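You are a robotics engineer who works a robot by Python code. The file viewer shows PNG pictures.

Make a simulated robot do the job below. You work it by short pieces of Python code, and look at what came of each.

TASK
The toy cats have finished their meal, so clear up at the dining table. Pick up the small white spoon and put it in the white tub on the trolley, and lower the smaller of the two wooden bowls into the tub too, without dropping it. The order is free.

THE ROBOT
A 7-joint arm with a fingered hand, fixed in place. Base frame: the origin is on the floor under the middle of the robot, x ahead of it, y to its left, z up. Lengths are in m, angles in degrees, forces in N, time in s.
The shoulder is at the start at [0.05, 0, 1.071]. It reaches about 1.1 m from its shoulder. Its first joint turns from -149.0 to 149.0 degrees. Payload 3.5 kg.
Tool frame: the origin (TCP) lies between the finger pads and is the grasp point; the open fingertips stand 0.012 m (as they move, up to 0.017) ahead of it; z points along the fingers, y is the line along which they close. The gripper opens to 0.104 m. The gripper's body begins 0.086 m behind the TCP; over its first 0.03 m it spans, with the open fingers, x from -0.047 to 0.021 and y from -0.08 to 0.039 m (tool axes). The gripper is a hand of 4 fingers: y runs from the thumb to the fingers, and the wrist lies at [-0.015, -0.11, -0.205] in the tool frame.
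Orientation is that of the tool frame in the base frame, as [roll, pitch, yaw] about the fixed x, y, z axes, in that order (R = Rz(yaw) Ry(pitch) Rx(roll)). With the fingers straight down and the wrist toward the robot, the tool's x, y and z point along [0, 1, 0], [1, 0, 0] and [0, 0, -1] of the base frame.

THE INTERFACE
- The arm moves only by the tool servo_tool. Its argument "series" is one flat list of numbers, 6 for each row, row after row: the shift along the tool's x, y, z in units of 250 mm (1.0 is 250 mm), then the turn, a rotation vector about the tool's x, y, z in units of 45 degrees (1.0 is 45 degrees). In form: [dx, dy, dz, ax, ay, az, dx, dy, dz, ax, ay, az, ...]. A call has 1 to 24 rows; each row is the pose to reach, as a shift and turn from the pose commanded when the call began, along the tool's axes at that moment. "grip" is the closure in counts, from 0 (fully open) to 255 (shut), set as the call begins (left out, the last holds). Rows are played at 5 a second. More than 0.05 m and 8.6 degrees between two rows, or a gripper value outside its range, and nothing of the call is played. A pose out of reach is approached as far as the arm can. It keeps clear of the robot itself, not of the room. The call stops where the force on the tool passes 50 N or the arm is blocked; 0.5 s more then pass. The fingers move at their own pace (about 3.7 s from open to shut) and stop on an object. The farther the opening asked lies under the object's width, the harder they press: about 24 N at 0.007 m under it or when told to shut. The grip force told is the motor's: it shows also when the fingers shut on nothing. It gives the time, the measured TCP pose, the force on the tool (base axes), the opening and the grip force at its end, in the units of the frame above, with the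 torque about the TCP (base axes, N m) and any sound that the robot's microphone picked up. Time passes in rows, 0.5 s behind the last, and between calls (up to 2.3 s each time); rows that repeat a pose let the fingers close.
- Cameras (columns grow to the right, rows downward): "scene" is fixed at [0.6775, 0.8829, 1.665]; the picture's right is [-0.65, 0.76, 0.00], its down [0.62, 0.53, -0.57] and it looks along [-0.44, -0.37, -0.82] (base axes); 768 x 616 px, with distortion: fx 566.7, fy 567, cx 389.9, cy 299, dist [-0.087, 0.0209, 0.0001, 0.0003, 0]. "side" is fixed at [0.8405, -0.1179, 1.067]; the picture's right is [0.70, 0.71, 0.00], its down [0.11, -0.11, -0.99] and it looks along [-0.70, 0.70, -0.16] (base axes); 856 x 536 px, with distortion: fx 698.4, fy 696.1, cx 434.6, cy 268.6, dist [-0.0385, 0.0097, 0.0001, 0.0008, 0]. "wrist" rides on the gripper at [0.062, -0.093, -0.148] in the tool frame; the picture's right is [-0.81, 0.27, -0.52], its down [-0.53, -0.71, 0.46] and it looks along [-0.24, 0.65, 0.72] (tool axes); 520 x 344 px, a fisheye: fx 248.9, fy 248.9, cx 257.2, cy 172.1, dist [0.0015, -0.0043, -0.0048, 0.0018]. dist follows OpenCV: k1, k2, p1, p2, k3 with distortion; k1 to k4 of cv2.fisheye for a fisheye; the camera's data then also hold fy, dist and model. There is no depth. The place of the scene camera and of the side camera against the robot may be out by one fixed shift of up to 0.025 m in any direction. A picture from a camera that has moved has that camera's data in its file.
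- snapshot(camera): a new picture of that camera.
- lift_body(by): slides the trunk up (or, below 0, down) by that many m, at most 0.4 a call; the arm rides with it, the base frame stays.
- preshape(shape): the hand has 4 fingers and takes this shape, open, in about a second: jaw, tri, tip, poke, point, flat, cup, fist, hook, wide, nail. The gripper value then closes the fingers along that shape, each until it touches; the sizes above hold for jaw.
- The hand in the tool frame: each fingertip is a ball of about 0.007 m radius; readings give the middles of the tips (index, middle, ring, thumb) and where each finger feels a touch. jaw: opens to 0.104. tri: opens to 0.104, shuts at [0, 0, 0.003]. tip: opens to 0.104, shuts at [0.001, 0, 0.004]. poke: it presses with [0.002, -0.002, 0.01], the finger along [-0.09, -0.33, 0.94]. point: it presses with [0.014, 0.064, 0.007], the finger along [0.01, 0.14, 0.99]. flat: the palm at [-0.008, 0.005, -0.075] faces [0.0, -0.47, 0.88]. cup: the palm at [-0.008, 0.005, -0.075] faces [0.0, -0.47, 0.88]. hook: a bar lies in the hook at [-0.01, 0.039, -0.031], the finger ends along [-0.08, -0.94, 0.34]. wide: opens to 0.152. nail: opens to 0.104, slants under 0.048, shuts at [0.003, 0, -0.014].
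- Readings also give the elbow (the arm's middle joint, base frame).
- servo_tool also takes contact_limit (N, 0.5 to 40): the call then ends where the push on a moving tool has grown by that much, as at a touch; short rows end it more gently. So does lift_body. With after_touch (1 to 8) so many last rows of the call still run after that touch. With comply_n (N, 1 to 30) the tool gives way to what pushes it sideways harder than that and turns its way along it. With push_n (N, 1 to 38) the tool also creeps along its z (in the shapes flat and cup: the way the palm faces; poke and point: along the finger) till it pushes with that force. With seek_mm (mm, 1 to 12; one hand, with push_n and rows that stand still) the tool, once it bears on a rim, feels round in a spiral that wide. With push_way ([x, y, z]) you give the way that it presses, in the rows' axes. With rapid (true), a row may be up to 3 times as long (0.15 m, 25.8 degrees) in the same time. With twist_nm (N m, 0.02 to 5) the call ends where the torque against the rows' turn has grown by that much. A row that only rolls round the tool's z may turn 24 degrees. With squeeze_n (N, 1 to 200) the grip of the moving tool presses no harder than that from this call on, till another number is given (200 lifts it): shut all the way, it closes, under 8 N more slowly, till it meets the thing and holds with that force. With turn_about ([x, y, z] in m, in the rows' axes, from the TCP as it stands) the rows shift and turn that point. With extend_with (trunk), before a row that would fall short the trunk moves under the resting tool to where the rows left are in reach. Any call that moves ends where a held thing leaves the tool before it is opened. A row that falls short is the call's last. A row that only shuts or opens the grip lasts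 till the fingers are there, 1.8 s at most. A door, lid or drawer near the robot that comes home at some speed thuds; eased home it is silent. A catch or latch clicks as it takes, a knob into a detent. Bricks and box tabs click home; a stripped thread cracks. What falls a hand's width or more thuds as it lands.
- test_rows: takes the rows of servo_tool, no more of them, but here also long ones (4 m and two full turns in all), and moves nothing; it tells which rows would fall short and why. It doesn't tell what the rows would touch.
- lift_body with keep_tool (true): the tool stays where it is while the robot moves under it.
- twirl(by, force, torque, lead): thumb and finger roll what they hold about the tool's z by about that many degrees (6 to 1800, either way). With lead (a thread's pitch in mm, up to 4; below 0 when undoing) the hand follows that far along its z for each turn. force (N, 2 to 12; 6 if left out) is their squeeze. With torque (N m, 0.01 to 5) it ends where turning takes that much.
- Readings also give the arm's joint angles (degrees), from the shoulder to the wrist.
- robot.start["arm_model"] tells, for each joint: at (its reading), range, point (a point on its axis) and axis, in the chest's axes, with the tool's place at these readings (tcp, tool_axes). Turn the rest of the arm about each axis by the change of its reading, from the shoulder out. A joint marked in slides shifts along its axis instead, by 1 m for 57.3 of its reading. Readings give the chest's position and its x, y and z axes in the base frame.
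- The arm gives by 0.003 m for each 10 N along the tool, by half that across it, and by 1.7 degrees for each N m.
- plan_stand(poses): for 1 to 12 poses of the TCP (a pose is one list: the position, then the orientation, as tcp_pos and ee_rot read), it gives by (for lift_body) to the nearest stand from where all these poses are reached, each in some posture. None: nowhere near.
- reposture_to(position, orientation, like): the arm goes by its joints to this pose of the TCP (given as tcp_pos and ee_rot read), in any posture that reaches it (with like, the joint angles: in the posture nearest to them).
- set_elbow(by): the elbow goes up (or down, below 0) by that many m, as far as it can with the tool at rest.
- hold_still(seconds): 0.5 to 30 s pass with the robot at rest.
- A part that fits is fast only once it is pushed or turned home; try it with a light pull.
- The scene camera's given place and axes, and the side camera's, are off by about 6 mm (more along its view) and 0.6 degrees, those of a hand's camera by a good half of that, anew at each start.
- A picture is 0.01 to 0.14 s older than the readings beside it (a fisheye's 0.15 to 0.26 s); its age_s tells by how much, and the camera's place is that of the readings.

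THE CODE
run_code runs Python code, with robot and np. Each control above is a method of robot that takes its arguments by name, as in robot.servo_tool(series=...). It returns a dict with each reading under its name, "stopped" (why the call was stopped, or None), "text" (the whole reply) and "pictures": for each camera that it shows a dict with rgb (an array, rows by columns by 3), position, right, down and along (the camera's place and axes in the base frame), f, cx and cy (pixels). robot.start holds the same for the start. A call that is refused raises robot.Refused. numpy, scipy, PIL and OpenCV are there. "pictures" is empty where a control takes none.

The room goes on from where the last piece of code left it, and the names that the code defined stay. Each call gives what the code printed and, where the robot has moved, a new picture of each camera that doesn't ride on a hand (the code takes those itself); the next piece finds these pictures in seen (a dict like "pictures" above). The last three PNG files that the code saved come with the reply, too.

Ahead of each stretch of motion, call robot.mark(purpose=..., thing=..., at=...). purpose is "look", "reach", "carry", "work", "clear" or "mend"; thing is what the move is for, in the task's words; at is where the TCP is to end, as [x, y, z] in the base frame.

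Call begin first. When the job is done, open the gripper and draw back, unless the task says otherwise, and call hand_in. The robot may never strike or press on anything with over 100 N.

Request:
begin()

```text
The code runs in /workdir/runs/start0.
time: 0.0
tcp_pos: [0.4784, 0.1614, 1.09]
ee_rot: [-180.0, -0.1, 90.0]
contact_force: [0.3, -0.4, 0.2]
ft_torque: [-0.01, 0.02, -0.02]
finger_gap: 0.1036
gripper_force: 0.0
shape: jaw
fingertips: [[0.0051, 0.0581, 0.0029], [-0.0111, 0.0586, 0.0041], [-0.0286, 0.0597, -0.0004], [-0.0005, -0.0589, 0.002]]
joint angles: [-24.6, 122.7, 0.4, 0.4, -14.5, -88.3, 20.5]
elbow: [0.2913, 0.109, 1.2419]
trunk travel left (down, up): [-0.556, 0.154]
chest position: [-0.0011, 0.0011, 1.0704]
chest axes: [[1.0, 0.0, 0.0006], [0.0, 1.0, -0.0006], [-0.0006, 0.0006, 1.0]]
at 0 s; pictures: scene, side
```

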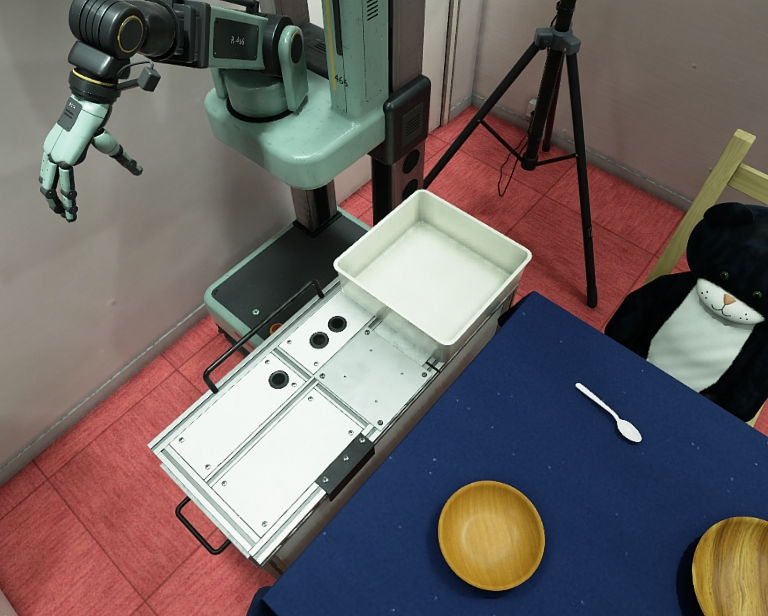

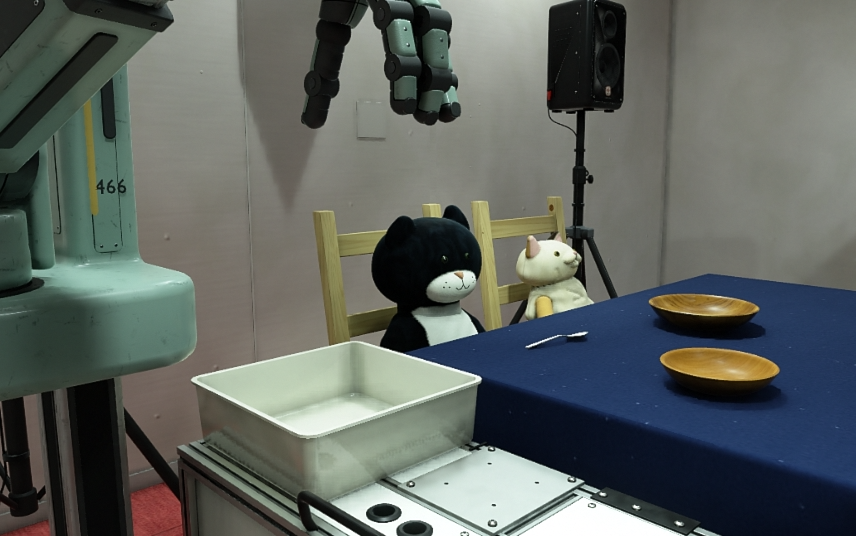

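```python
import numpy as np, cv2, json
from PIL import Image
print({k:(v if k not in('pictures',) else list(v.keys())) for k,v in robot.start.items()})
P={}
for c in ['scene','side','wrist']:
    r=robot.snapshot(camera=c)
    p=r['pictures'][c]; P[c]=p
    print(c,{k:v for k,v in p.items() if k!='rgb'})
    Image.fromarray(p['rgb']).resize((p['rgb'].shape[1]*2,p['rgb'].shape[0]*2),Image.LANCZOS).save(c+'0.png')
```

```text
{'stopped': None, 'text': 'time: 0.0\ntcp_pos: [0.4784, 0.1614, 1.09]\nee_rot: [-180.0, -0.1, 90.0]\ncontact_force: [0.3, -0.4, 0.2]\nft_torque: [-0.01, 0.02, -0.02]\nfinger_gap: 0.1036\ngripper_force: 0.0\nshape: jaw\nfingertips: [[0.0051, 0.0581, 0.0029], [-0.0111, 0.0586, 0.0041], [-0.0286, 0.0597, -0.0004], [-0.0005, -0.0589, 0.002]]\njoint angles: [-24.6, 122.7, 0.4, 0.4, -14.5, -88.3, 20.5]\nelbow: [0.2913, 0.109, 1.2419]\ntrunk travel left (down, up): [-0.556, 0.154]\nchest position: [-0.0011, 0.0011, 1.0704]\nchest axes: [[1.0, 0.0, 0.0006], [0.0, 1.0, -0.0006], [-0.0006, 0.0006, 1.0]]', 'time': 0.0, 'tcp_pos': [0.4784, 0.1614, 1.09], 'ee_rot': [-180.0, -0.1, 90.0], 'contact_force': [0.3, -0.4, 0.2], 'ft_torque': [-0.01, 0.02, -0.02], 'finger_gap': 0.1036, 'gripper_force': 0.0, 'shape': 'jaw', 'fingertips': [[0.0051, 0.0581, 0.0029], [-0.0111, 0.0586, 0.0041], [-0.0286, 0.0597, -0.0004], [-0.0005, -0.0589, 0.002]], 'joint angles': [-24.6, 122.7, 0.4, 0.4, -14.5, -88.3, 20.5], 'elbow': [0.2913, 0.109, 1.2419], 'trunk travel left (down, up)': [-0.556, 0.154], 'chest position': [-0.0011, 0.0011, 1.0704], 'chest axes': [[1.0, 0.0, 0.0006], [0.0, 1.0, -0.0006], [-0.0006, 0.0006, 1.0]], 'pictures': ['scene', 'wrist', 'side'], 'arm_model': {'at': [-24.58, 122.66, 0.44, 0.44, -14.51, -88.3, 20.51], 'range': [[-147.0, 147.0], [38.0, 138.0], [0.0, 14.0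], [0.0, 14.0], [-164.0, 164.0], [-115.0, 115.0], [-172.0, 172.0]], 'point': [[0.0506, -0.0006, -0.1294], [0.0507, -0.0007, 0.0006], [0.271, 0.1, 0.1557], [0.2921, 0.1096, 0.1706], [0.2921, 0.1096, 0.1706], [0.3687, 0.1446, 0.2246], [0.4078, 0.1446, 0.1726]], 'axis': [[-0.0006, 0.0006, -1.0], [0.416, -0.9094, -0.0008], [0.7659, 0.3499, 0.5394], [0.7659, 0.3499, 0.5394], [0.7659, 0.3499, 0.5394], [0.2799, -0.9367, 0.2101], [0.6013, 0.0004, -0.799]], 'slides': [False, False, True, True, False, False, False], 'tcp': [0.479, 0.1597, 0.0193], 'tool_axes': [[0.0, 1.0, 0.0006], [1.0, 0.0, -0.0006], [-0.0006, 0.0006, -1.0]]}}
scene {'position': array([0.6775, 0.8829, 1.665 ]), 'right': array([-0.649 ,  0.7608,  0.    ]), 'down': array([ 0.6238,  0.5321, -0.5725]), 'along': array([-0.4355, -0.3715, -0.8199]), 'f': 566.7, 'cx': 389.9, 'cy': 299.0, 'fy': 567.0, 'dist': array([-0.087 ,  0.0209,  0.0001,  0.0003,  0.    ]), 'model': 'radial', 'age_s': 0.028}
side {'position': array([ 0.8405, -0.1179,  1.067 ]), 'right': array([0.7047, 0.7095, 0.    ]), 'down': array([ 0.1101, -0.1093, -0.9879]), 'along': array([-0.7009,  0.6962, -0.1552]), 'f': 698.4, 'cx': 434.6, 'cy': 268.6, 'fy': 696.1, 'dist': array([-0.0385,  0.0097,  0.0001,  0.0008,  0.    ]), 'model': 'radial', 'age_s': 0.044}
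wrist {'position': array([0.3863, 0.2234, 1.2363]), 'right': array([ 0.2745, -0.8097,  0.5186]), 'down': array([-0.712 , -0.5337, -0.4563]), 'along': array([ 0.6462, -0.244 , -0.723 ]), 'f': 248.9, 'cx': 257.2, 'cy': 172.1, 'fy': 248.9, 'dist': array([ 0.0015, -0.0043, -0.0048,  0.0018]), 'model': 'fisheye', 'age_s': 0.195}
at 0 s; pictures: scene0.png, side0.png, wrist0.png
```

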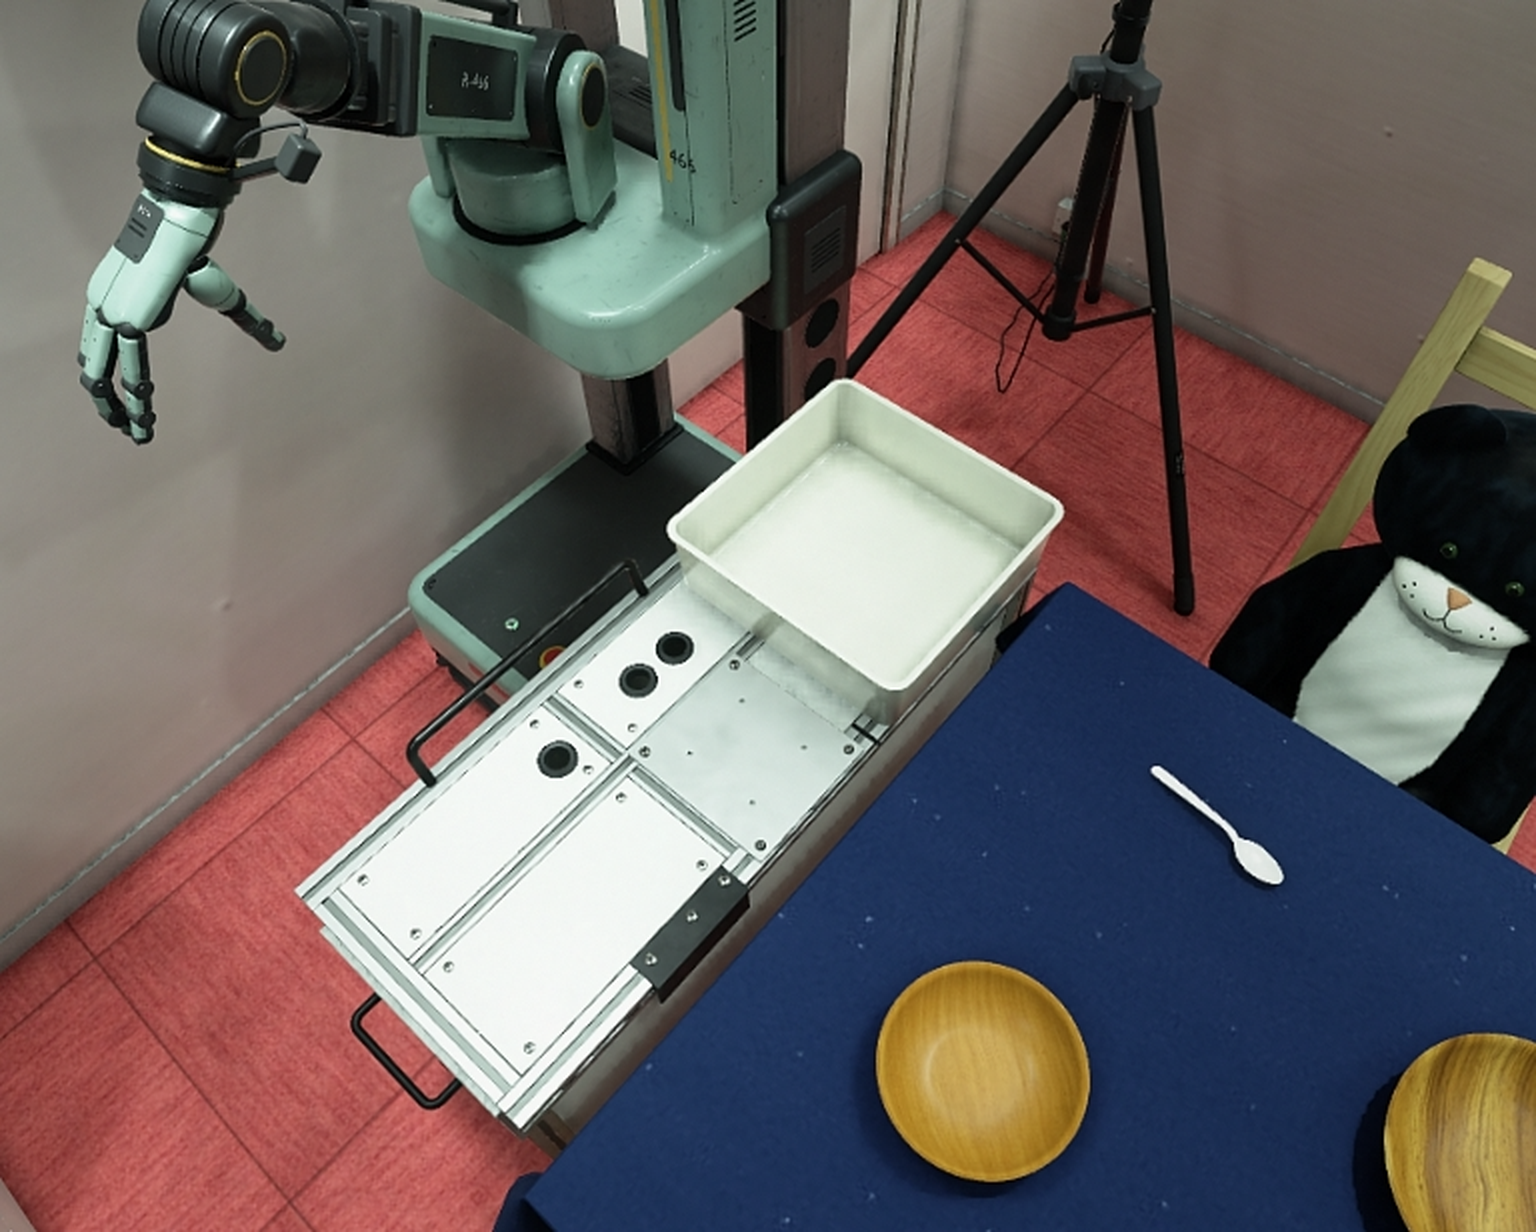

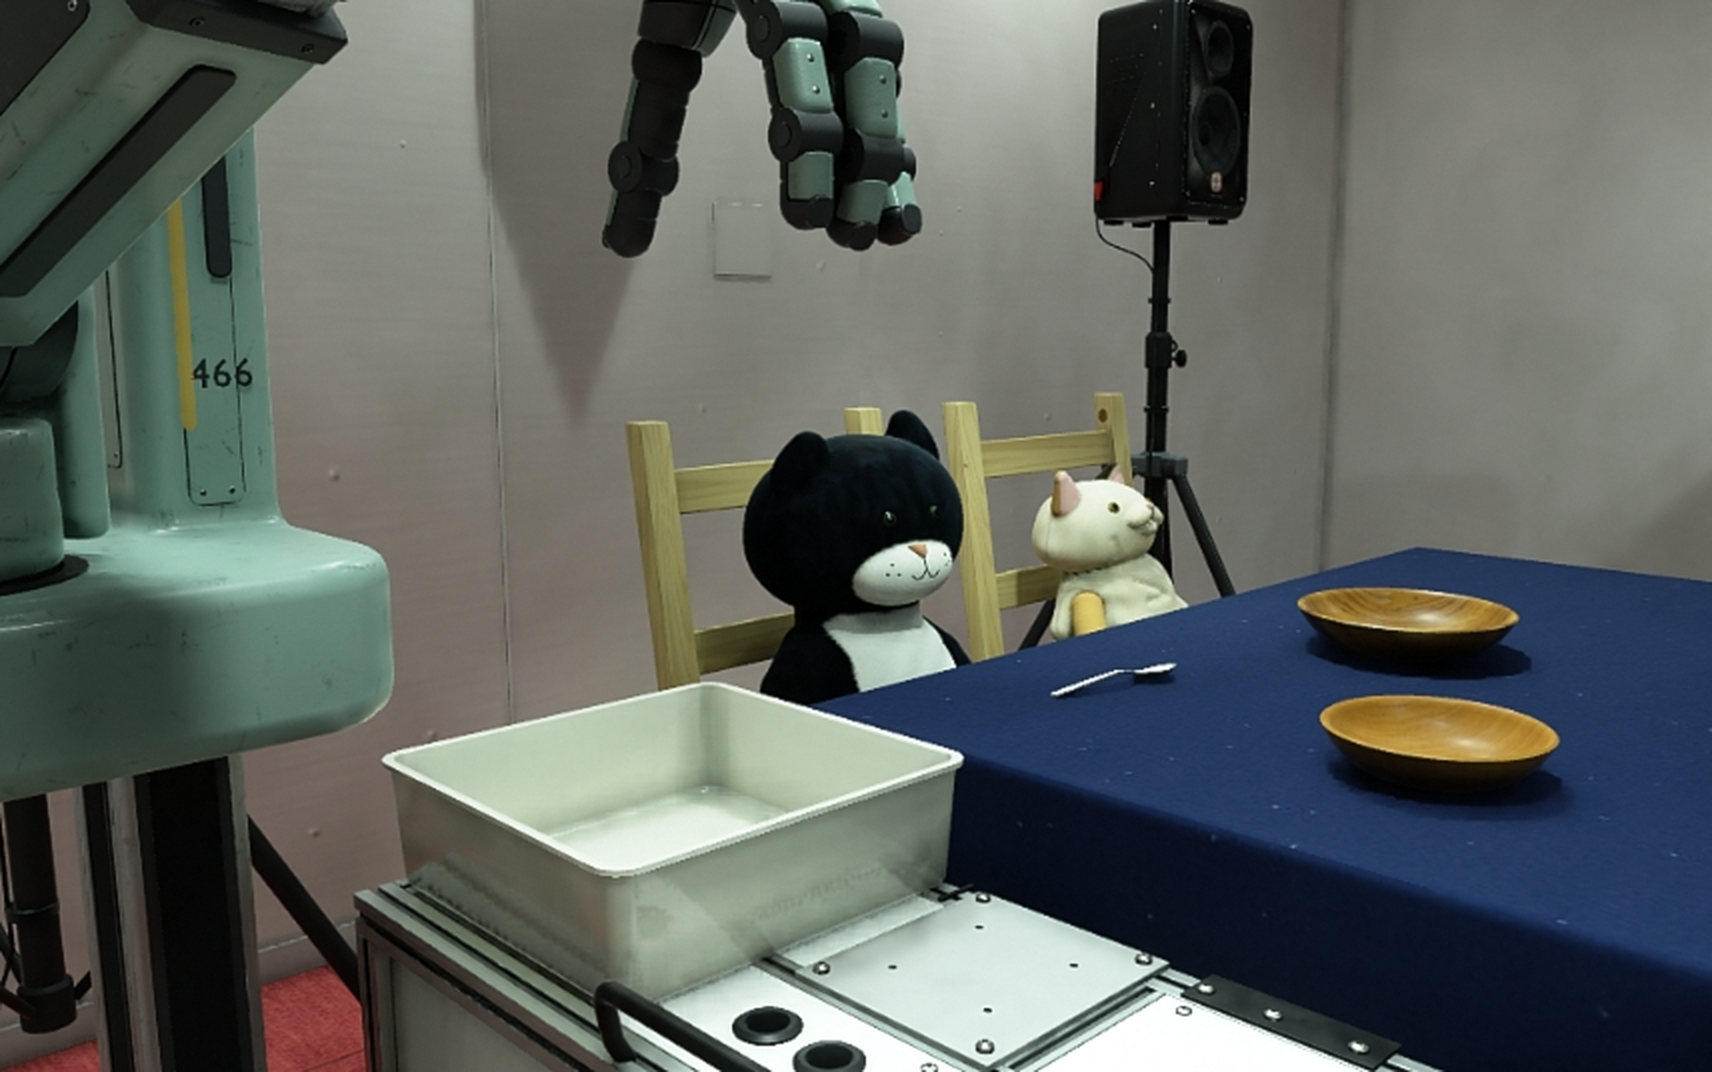

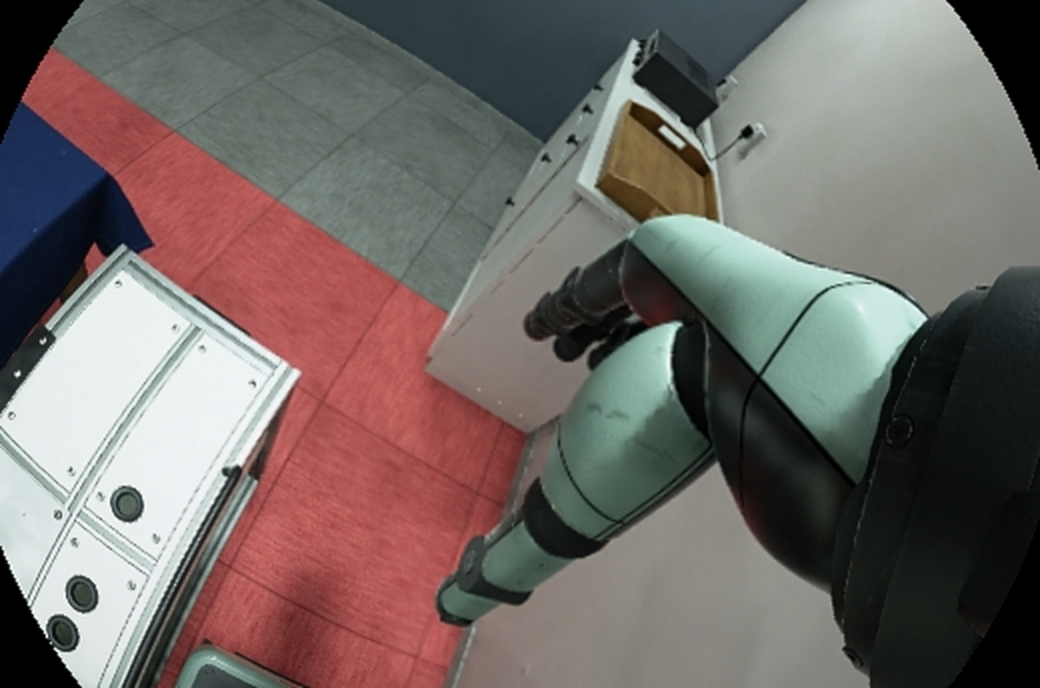

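```python
from scipy.spatial.transform import Rotation as Rot
from scipy.optimize import least_squares
from PIL import ImageDraw
def Kof(p): return np.array([[p['f'],0,p['cx']],[0,p['fy'],p['cy']],[0,0,1.]])
def Rof(p):
    M=np.array([p['right'],p['down'],p['along']]).T
    U,_,Vt=np.linalg.svd(M); return U@Vt
def ray(p,uv):
    a=np.array(uv,float).reshape(1,1,2)
    if p['model']=='fisheye': n=cv2.fisheye.undistortPoints(a,Kof(p),np.array(p['dist'],float)).ravel()
    else: n=cv2.undistortPoints(a,Kof(p),np.array(p['dist'],float)).ravel()
    d=Rof(p)@np.array([n[0],n[1],1]); return np.array(p['position'],float),d/np.linalg.norm(d)
def proj(p,X):
    X=np.atleast_2d(np.array(X,float)); Y=(X-p['position'])@Rof(p)
    if p['model']=='fisheye':
        r=np.hypot(Y[:,0],Y[:,1]); th=np.arctan2(r,Y[:,2]); k=p['dist']
        td=th*(1+k[0]*th**2+k[1]*th**4+k[2]*th**6+k[3]*th**8)
        return np.c_[p['f']*td*Y[:,0]/r+p['cx'],p['fy']*td*Y[:,1]/r+p['cy']]
    return cv2.projectPoints(Y,np.zeros(3),np.zeros(3),Kof(p),np.array(p['dist'],float))[0].reshape(-1,2)
def tri(obs):
    A=np.zeros((3,3));b=np.zeros(3);rs=[ray(p,uv) for p,uv in obs]
    for o,d in rs:
        M=np.eye(3)-np.outer(d,d);A+=M;b+=M@o
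    X=np.linalg.solve(A,b)
    return X,[float(np.linalg.norm(np.cross(X-o,d))) for o,d in rs]
def onz(p,uv,z):
    o,d=ray(p,uv); return o+d*(z-o[2])/d[2]
def crop(p,box,s,name,pts=None,grid=10,gamma=1.0):
    rgb=p['rgb']
    if gamma!=1: rgb=(255*(rgb/255.)**gamma).astype(np.uint8)
    x0,y0,x1,y1=box
    im=Image.fromarray(rgb).crop(box).resize(((x1-x0)*s,(y1-y0)*s),Image.BICUBIC)
    d=ImageDraw.Draw(im)
    if grid:
        for x in range((x0//grid+1)*grid,x1,grid):
            X=(x-x0+.5)*s; d.line([X,0,X,6],fill=(255,255,0)); d.text((X-8,7),str(x),fill=(255,255,0))
        for y in range((y0//grid+1)*grid,y1,grid):
            Y=(y-y0+.5)*s; d.line([0,Y,6,Y],fill=(255,255,0)); d.text((8,Y-5),str(y),fill=(255,255,0))
    if pts is not None:
        for u,v in pts:
            X=(u-x0+.5)*s;Y=(v-y0+.5)*s; d.ellipse([X-2,Y-2,X+2,Y+2],fill=(255,0,0))
    im.save(name)
np.set_printoptions(precision=4,suppress=True,linewidth=150)
def pose(r): return np.array(r['tcp_pos']),Rot.from_euler('xyz',r['ee_rot'],degrees=True).as_matrix()
def tips(r):
    p,R=pose(r); return np.array(r['fingertips'])@R.T+p
T=tips(robot.start); print(T)
crop(P['scene'],(20,110,170,240),7,'a.png',proj(P['scene'],T))
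crop(P['side'],(280,30,480,150),6,'b.png',proj(P['side'],T))
crop(P['wrist'],(190,110,380,330),5,'c.png',proj(P['wrist'],T))
h=lambda *a:(np.array(a)-.5)/2
for n,a,b in [('spoon handle',h(1155,769),h(1053,694)),('spoon tip',h(1281,881),h(1175,665)),('tub A',h(668,527),h(608,877)),('tub B',h(842,379),h(384,760)),('tub C',h(1063,508),h(706,683)),('tub D',h(897,690),h(963,758)),('bowl',h(983,1070),h(1439,728)),('knob1',h(674,648),h(767,1023)),('knob2',h(638,680),h(828,1058)),('scr',h(734,664),h(822,968)),('scr',h(849,749),h(983,898)),('scr',h(761,845),h(1144,959)),('scr',h(644,751),h(985,1046))]:
    print(n,*tri([(P['scene'],a),(P['side'],b)]))
```

```text
[[0.5365 0.1665 1.0871]
 [0.537  0.1503 1.0859]
 [0.5381 0.1328 1.0904]
 [0.4195 0.1609 1.088 ]]
spoon handle [0.1044 0.8448 0.7365] [0.002085276453467986, 0.002085276453468143]
spoon tip [0.1359 0.9855 0.7452] [0.0009793582448956236, 0.0009793582448956017]
tub A [0.1924 0.3158 0.7449] [0.0034060087114900096, 0.003406008711489871]
tub B [-0.0937  0.3178  0.7477] [0.004495829485375683, 0.00449582948537564]
tub C [-0.0948  0.6154  0.7499] [0.004943946379786469, 0.004943946379786571]
tub D [0.1983 0.6177 0.7507] [0.0020504598454076177, 0.0020504598454075896]
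bowl [0.4339 0.8764 0.7694] [0.0006457219790850532, 0.0006457219790850625]
knob1 [0.2589 0.3788 0.6552] [0.003663019536440919, 0.00366301953644095]
knob2 [0.3121 0.3777 0.655 ] [0.003228784465093346, 0.003228784465093172]
scr [0.2358 0.4433 0.6604] [0.002566520269323603, 0.0025665202693236984]
scr [0.2366 0.5967 0.6612] [0.0017665536872014315, 0.0017665536872014057]
scr [0.3705 0.5974 0.6611] [0.0007546348822368487, 0.0007546348822368037]
scr [0.3699 0.4434 0.6603] [0.001846112434821695, 0.0018461124348216]
at 0 s; pictures: a.png, b.png, c.png
```

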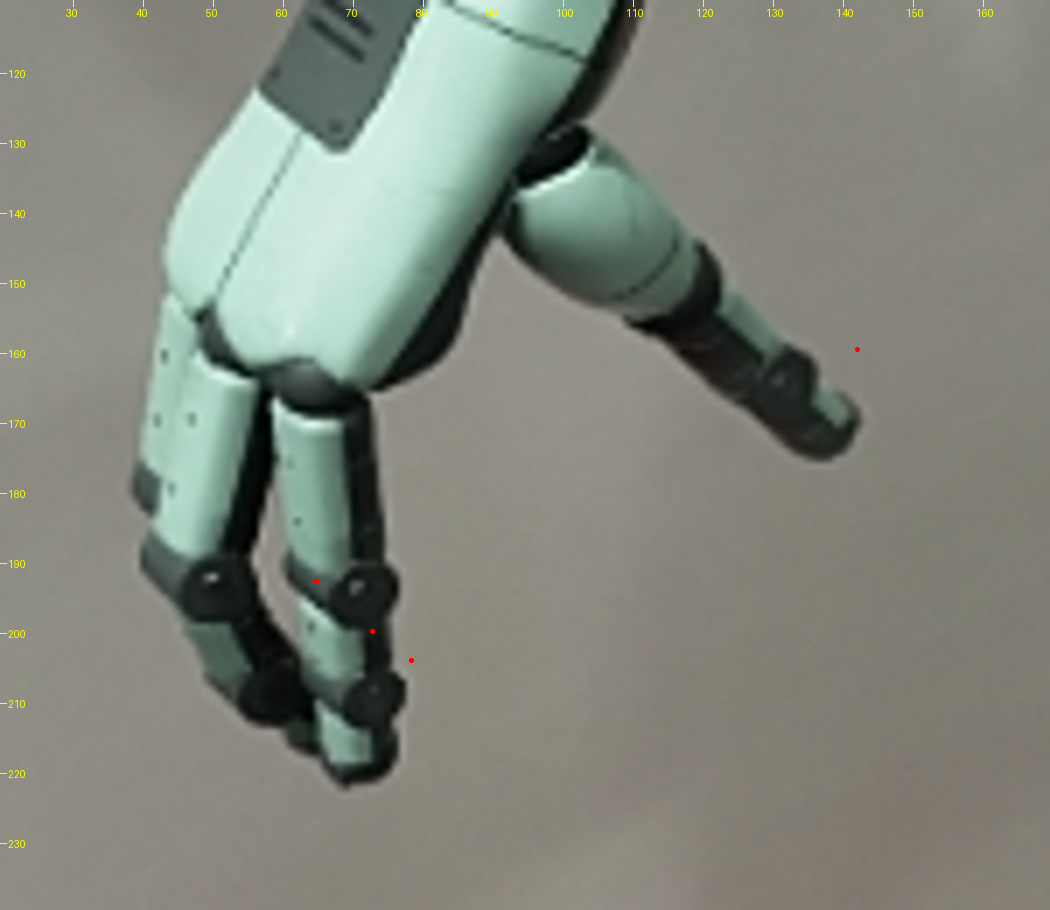

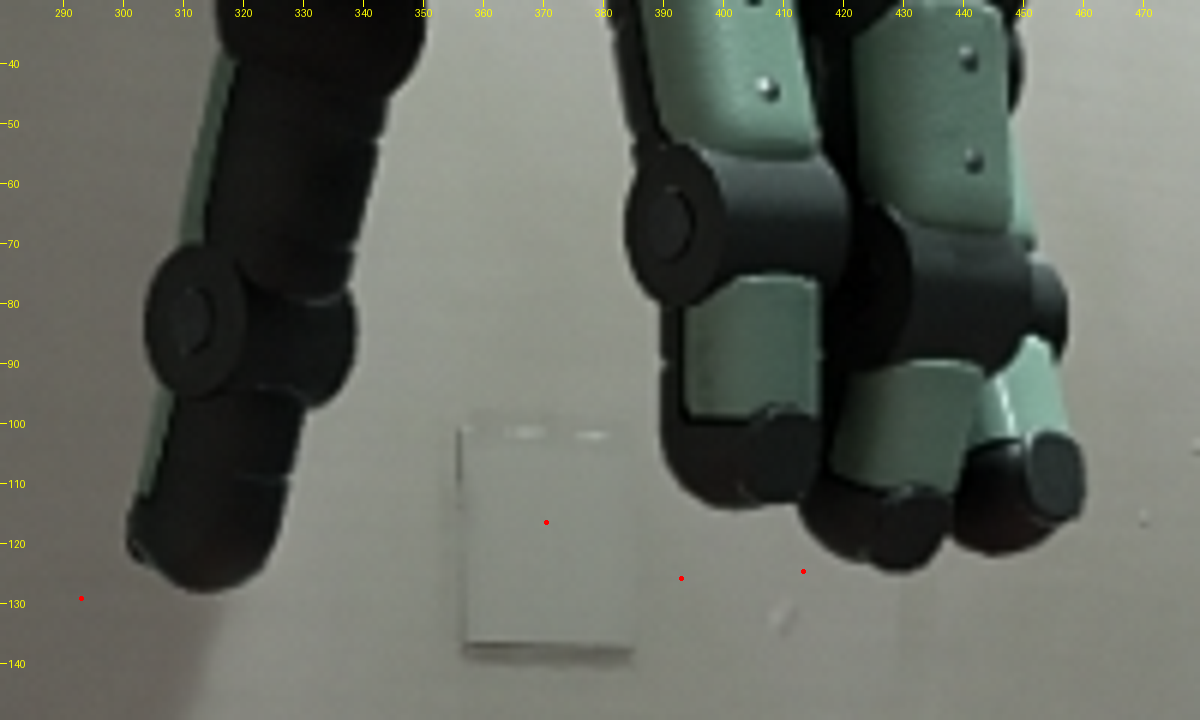

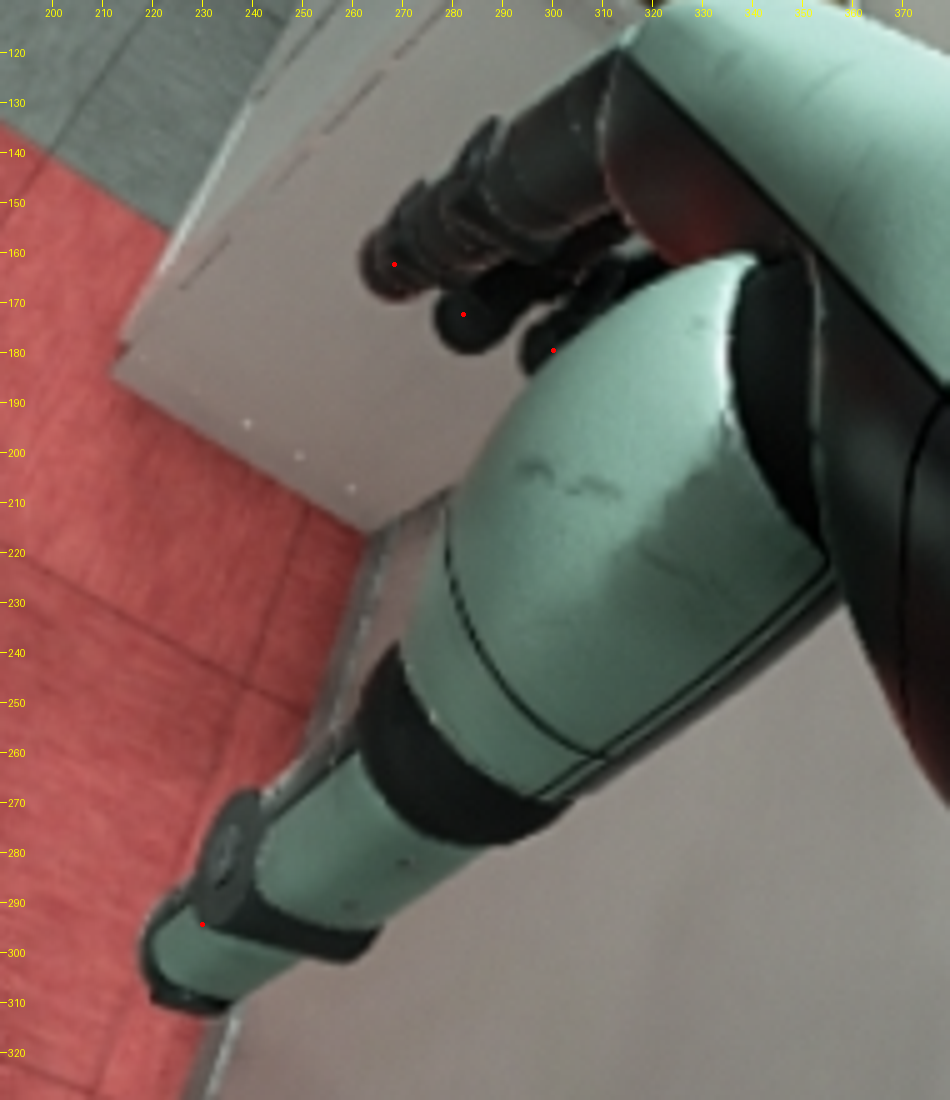

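```python
crop(P['scene'],(150,300,450,560),5,'a.png',grid=20)
crop(P['side'],(340,420,720,536),4,'b.png',grid=20)
crop(P['wrist'],(0,110,170,344),6,'c.png')
```

```text
at 0 s; pictures: a.png, b.png, c.png
```

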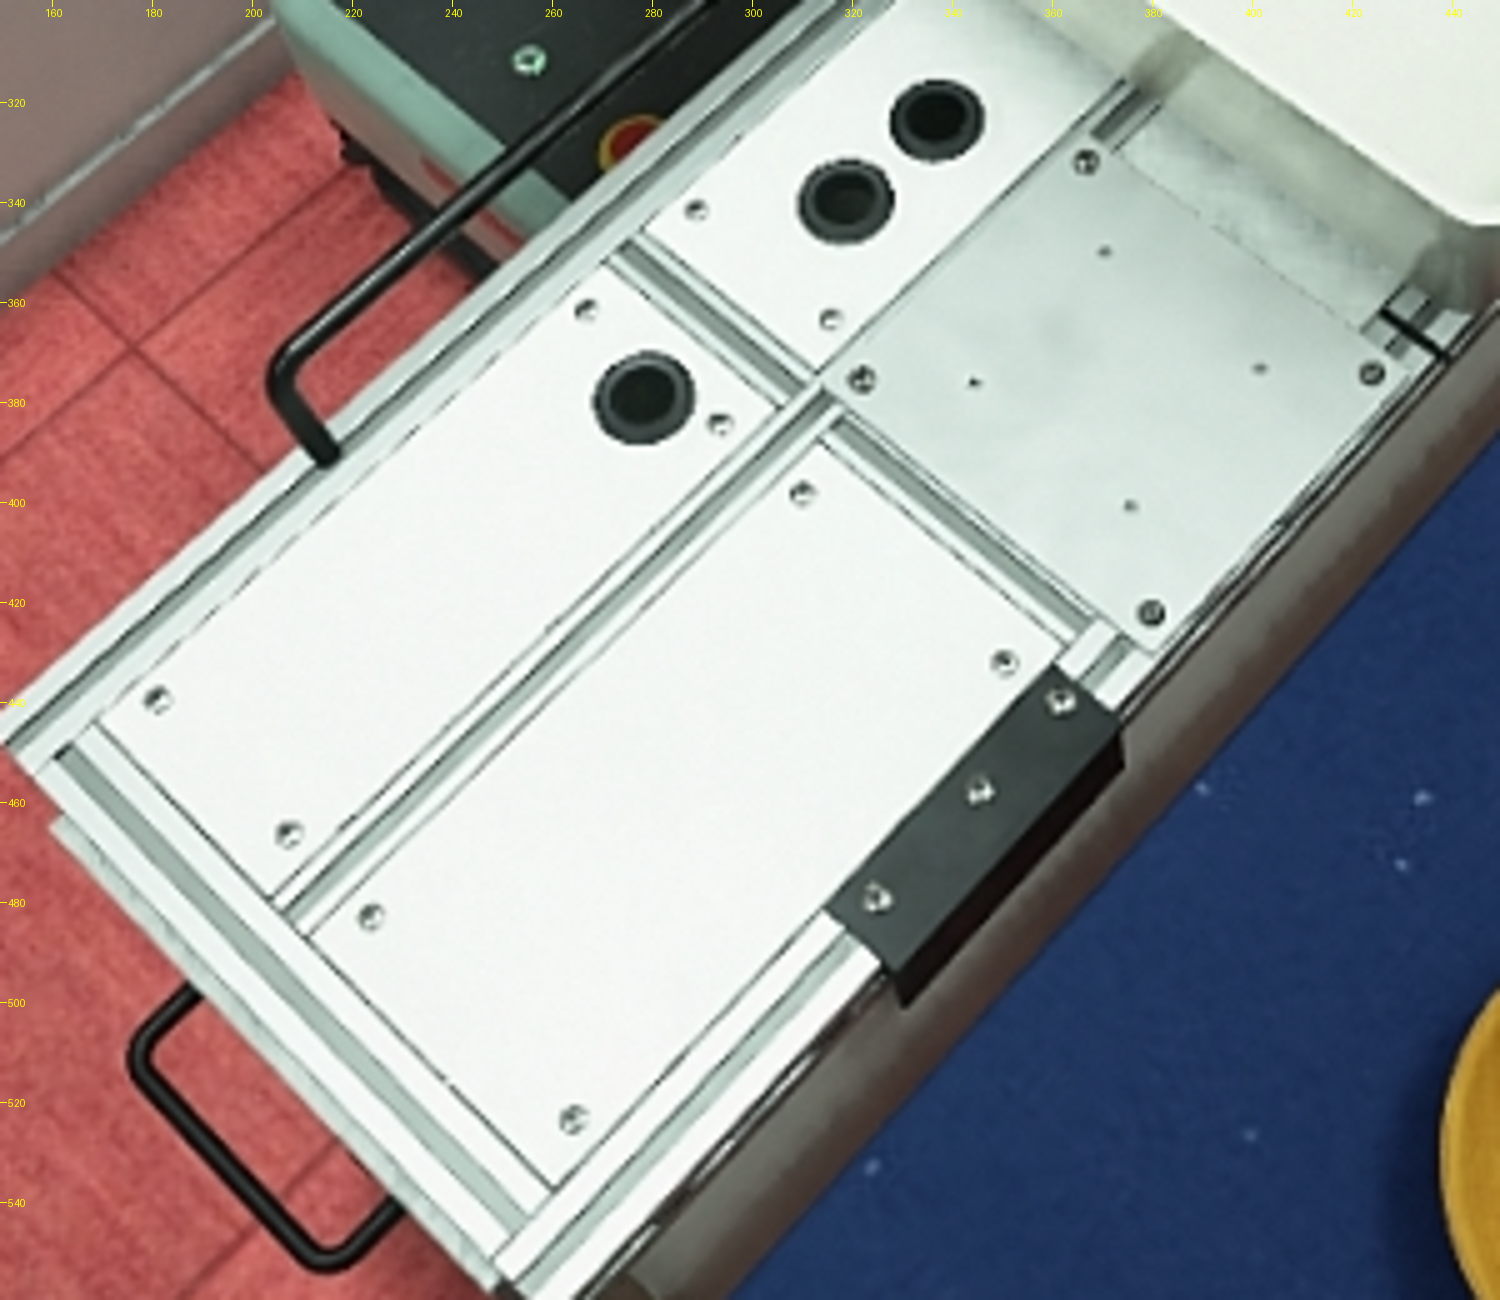

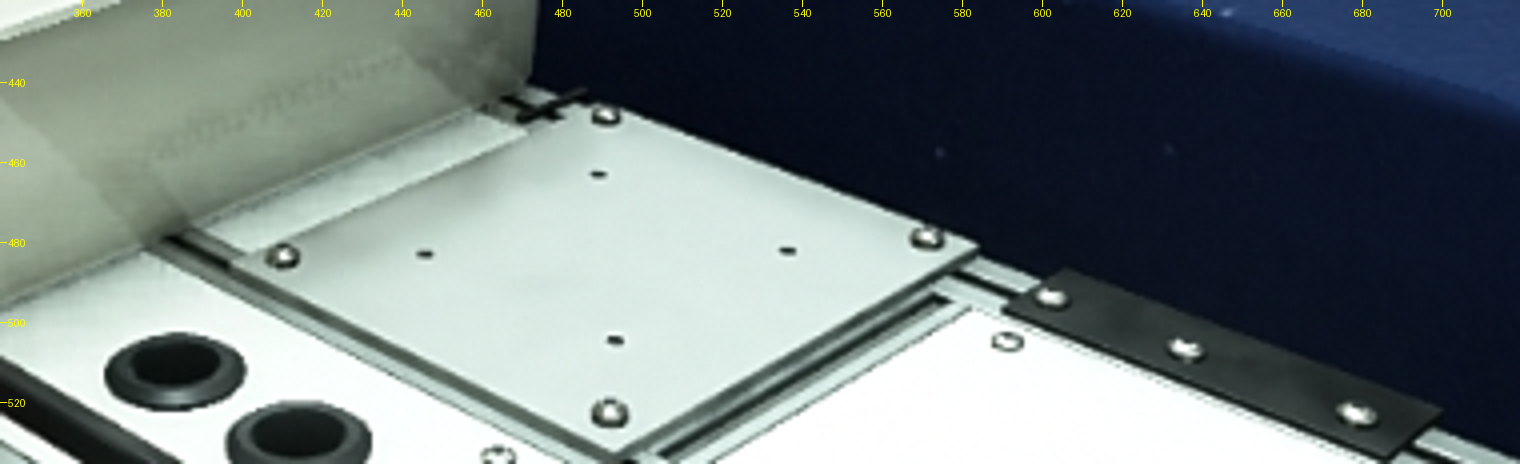

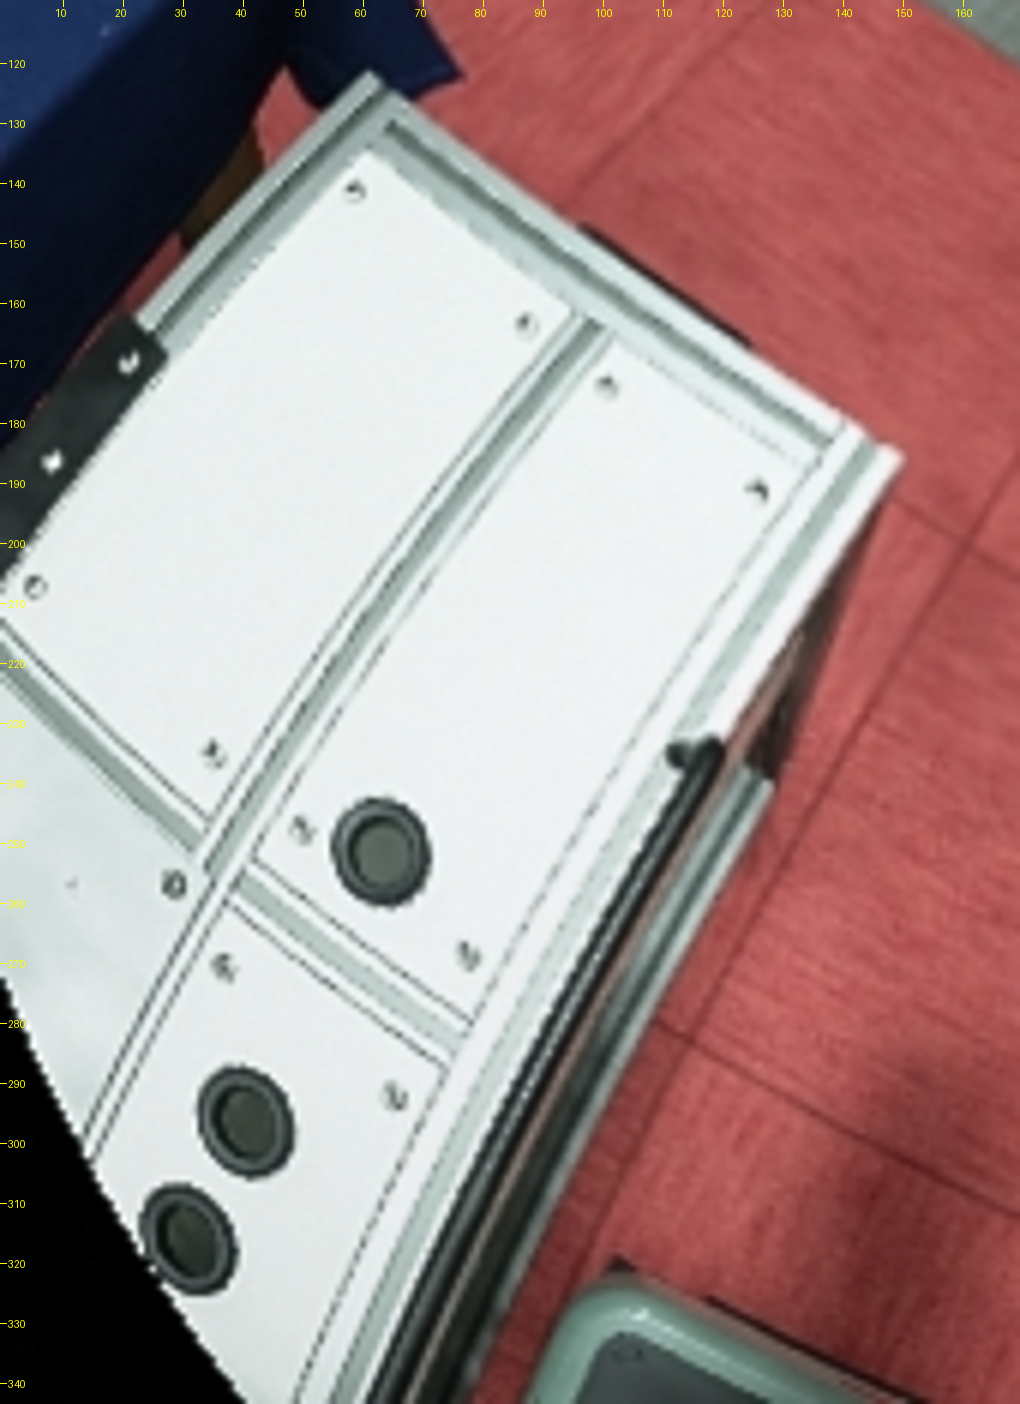

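```python
crop(P['scene'],(560,365,660,460),10,'a.png')
crop(P['side'],(510,315,610,365),12,'b.png')
crop(P['side'],(635,280,805,420),8,'c.png',gamma=0.7)
```

```text
at 0 s; pictures: a.png, b.png, c.png
```

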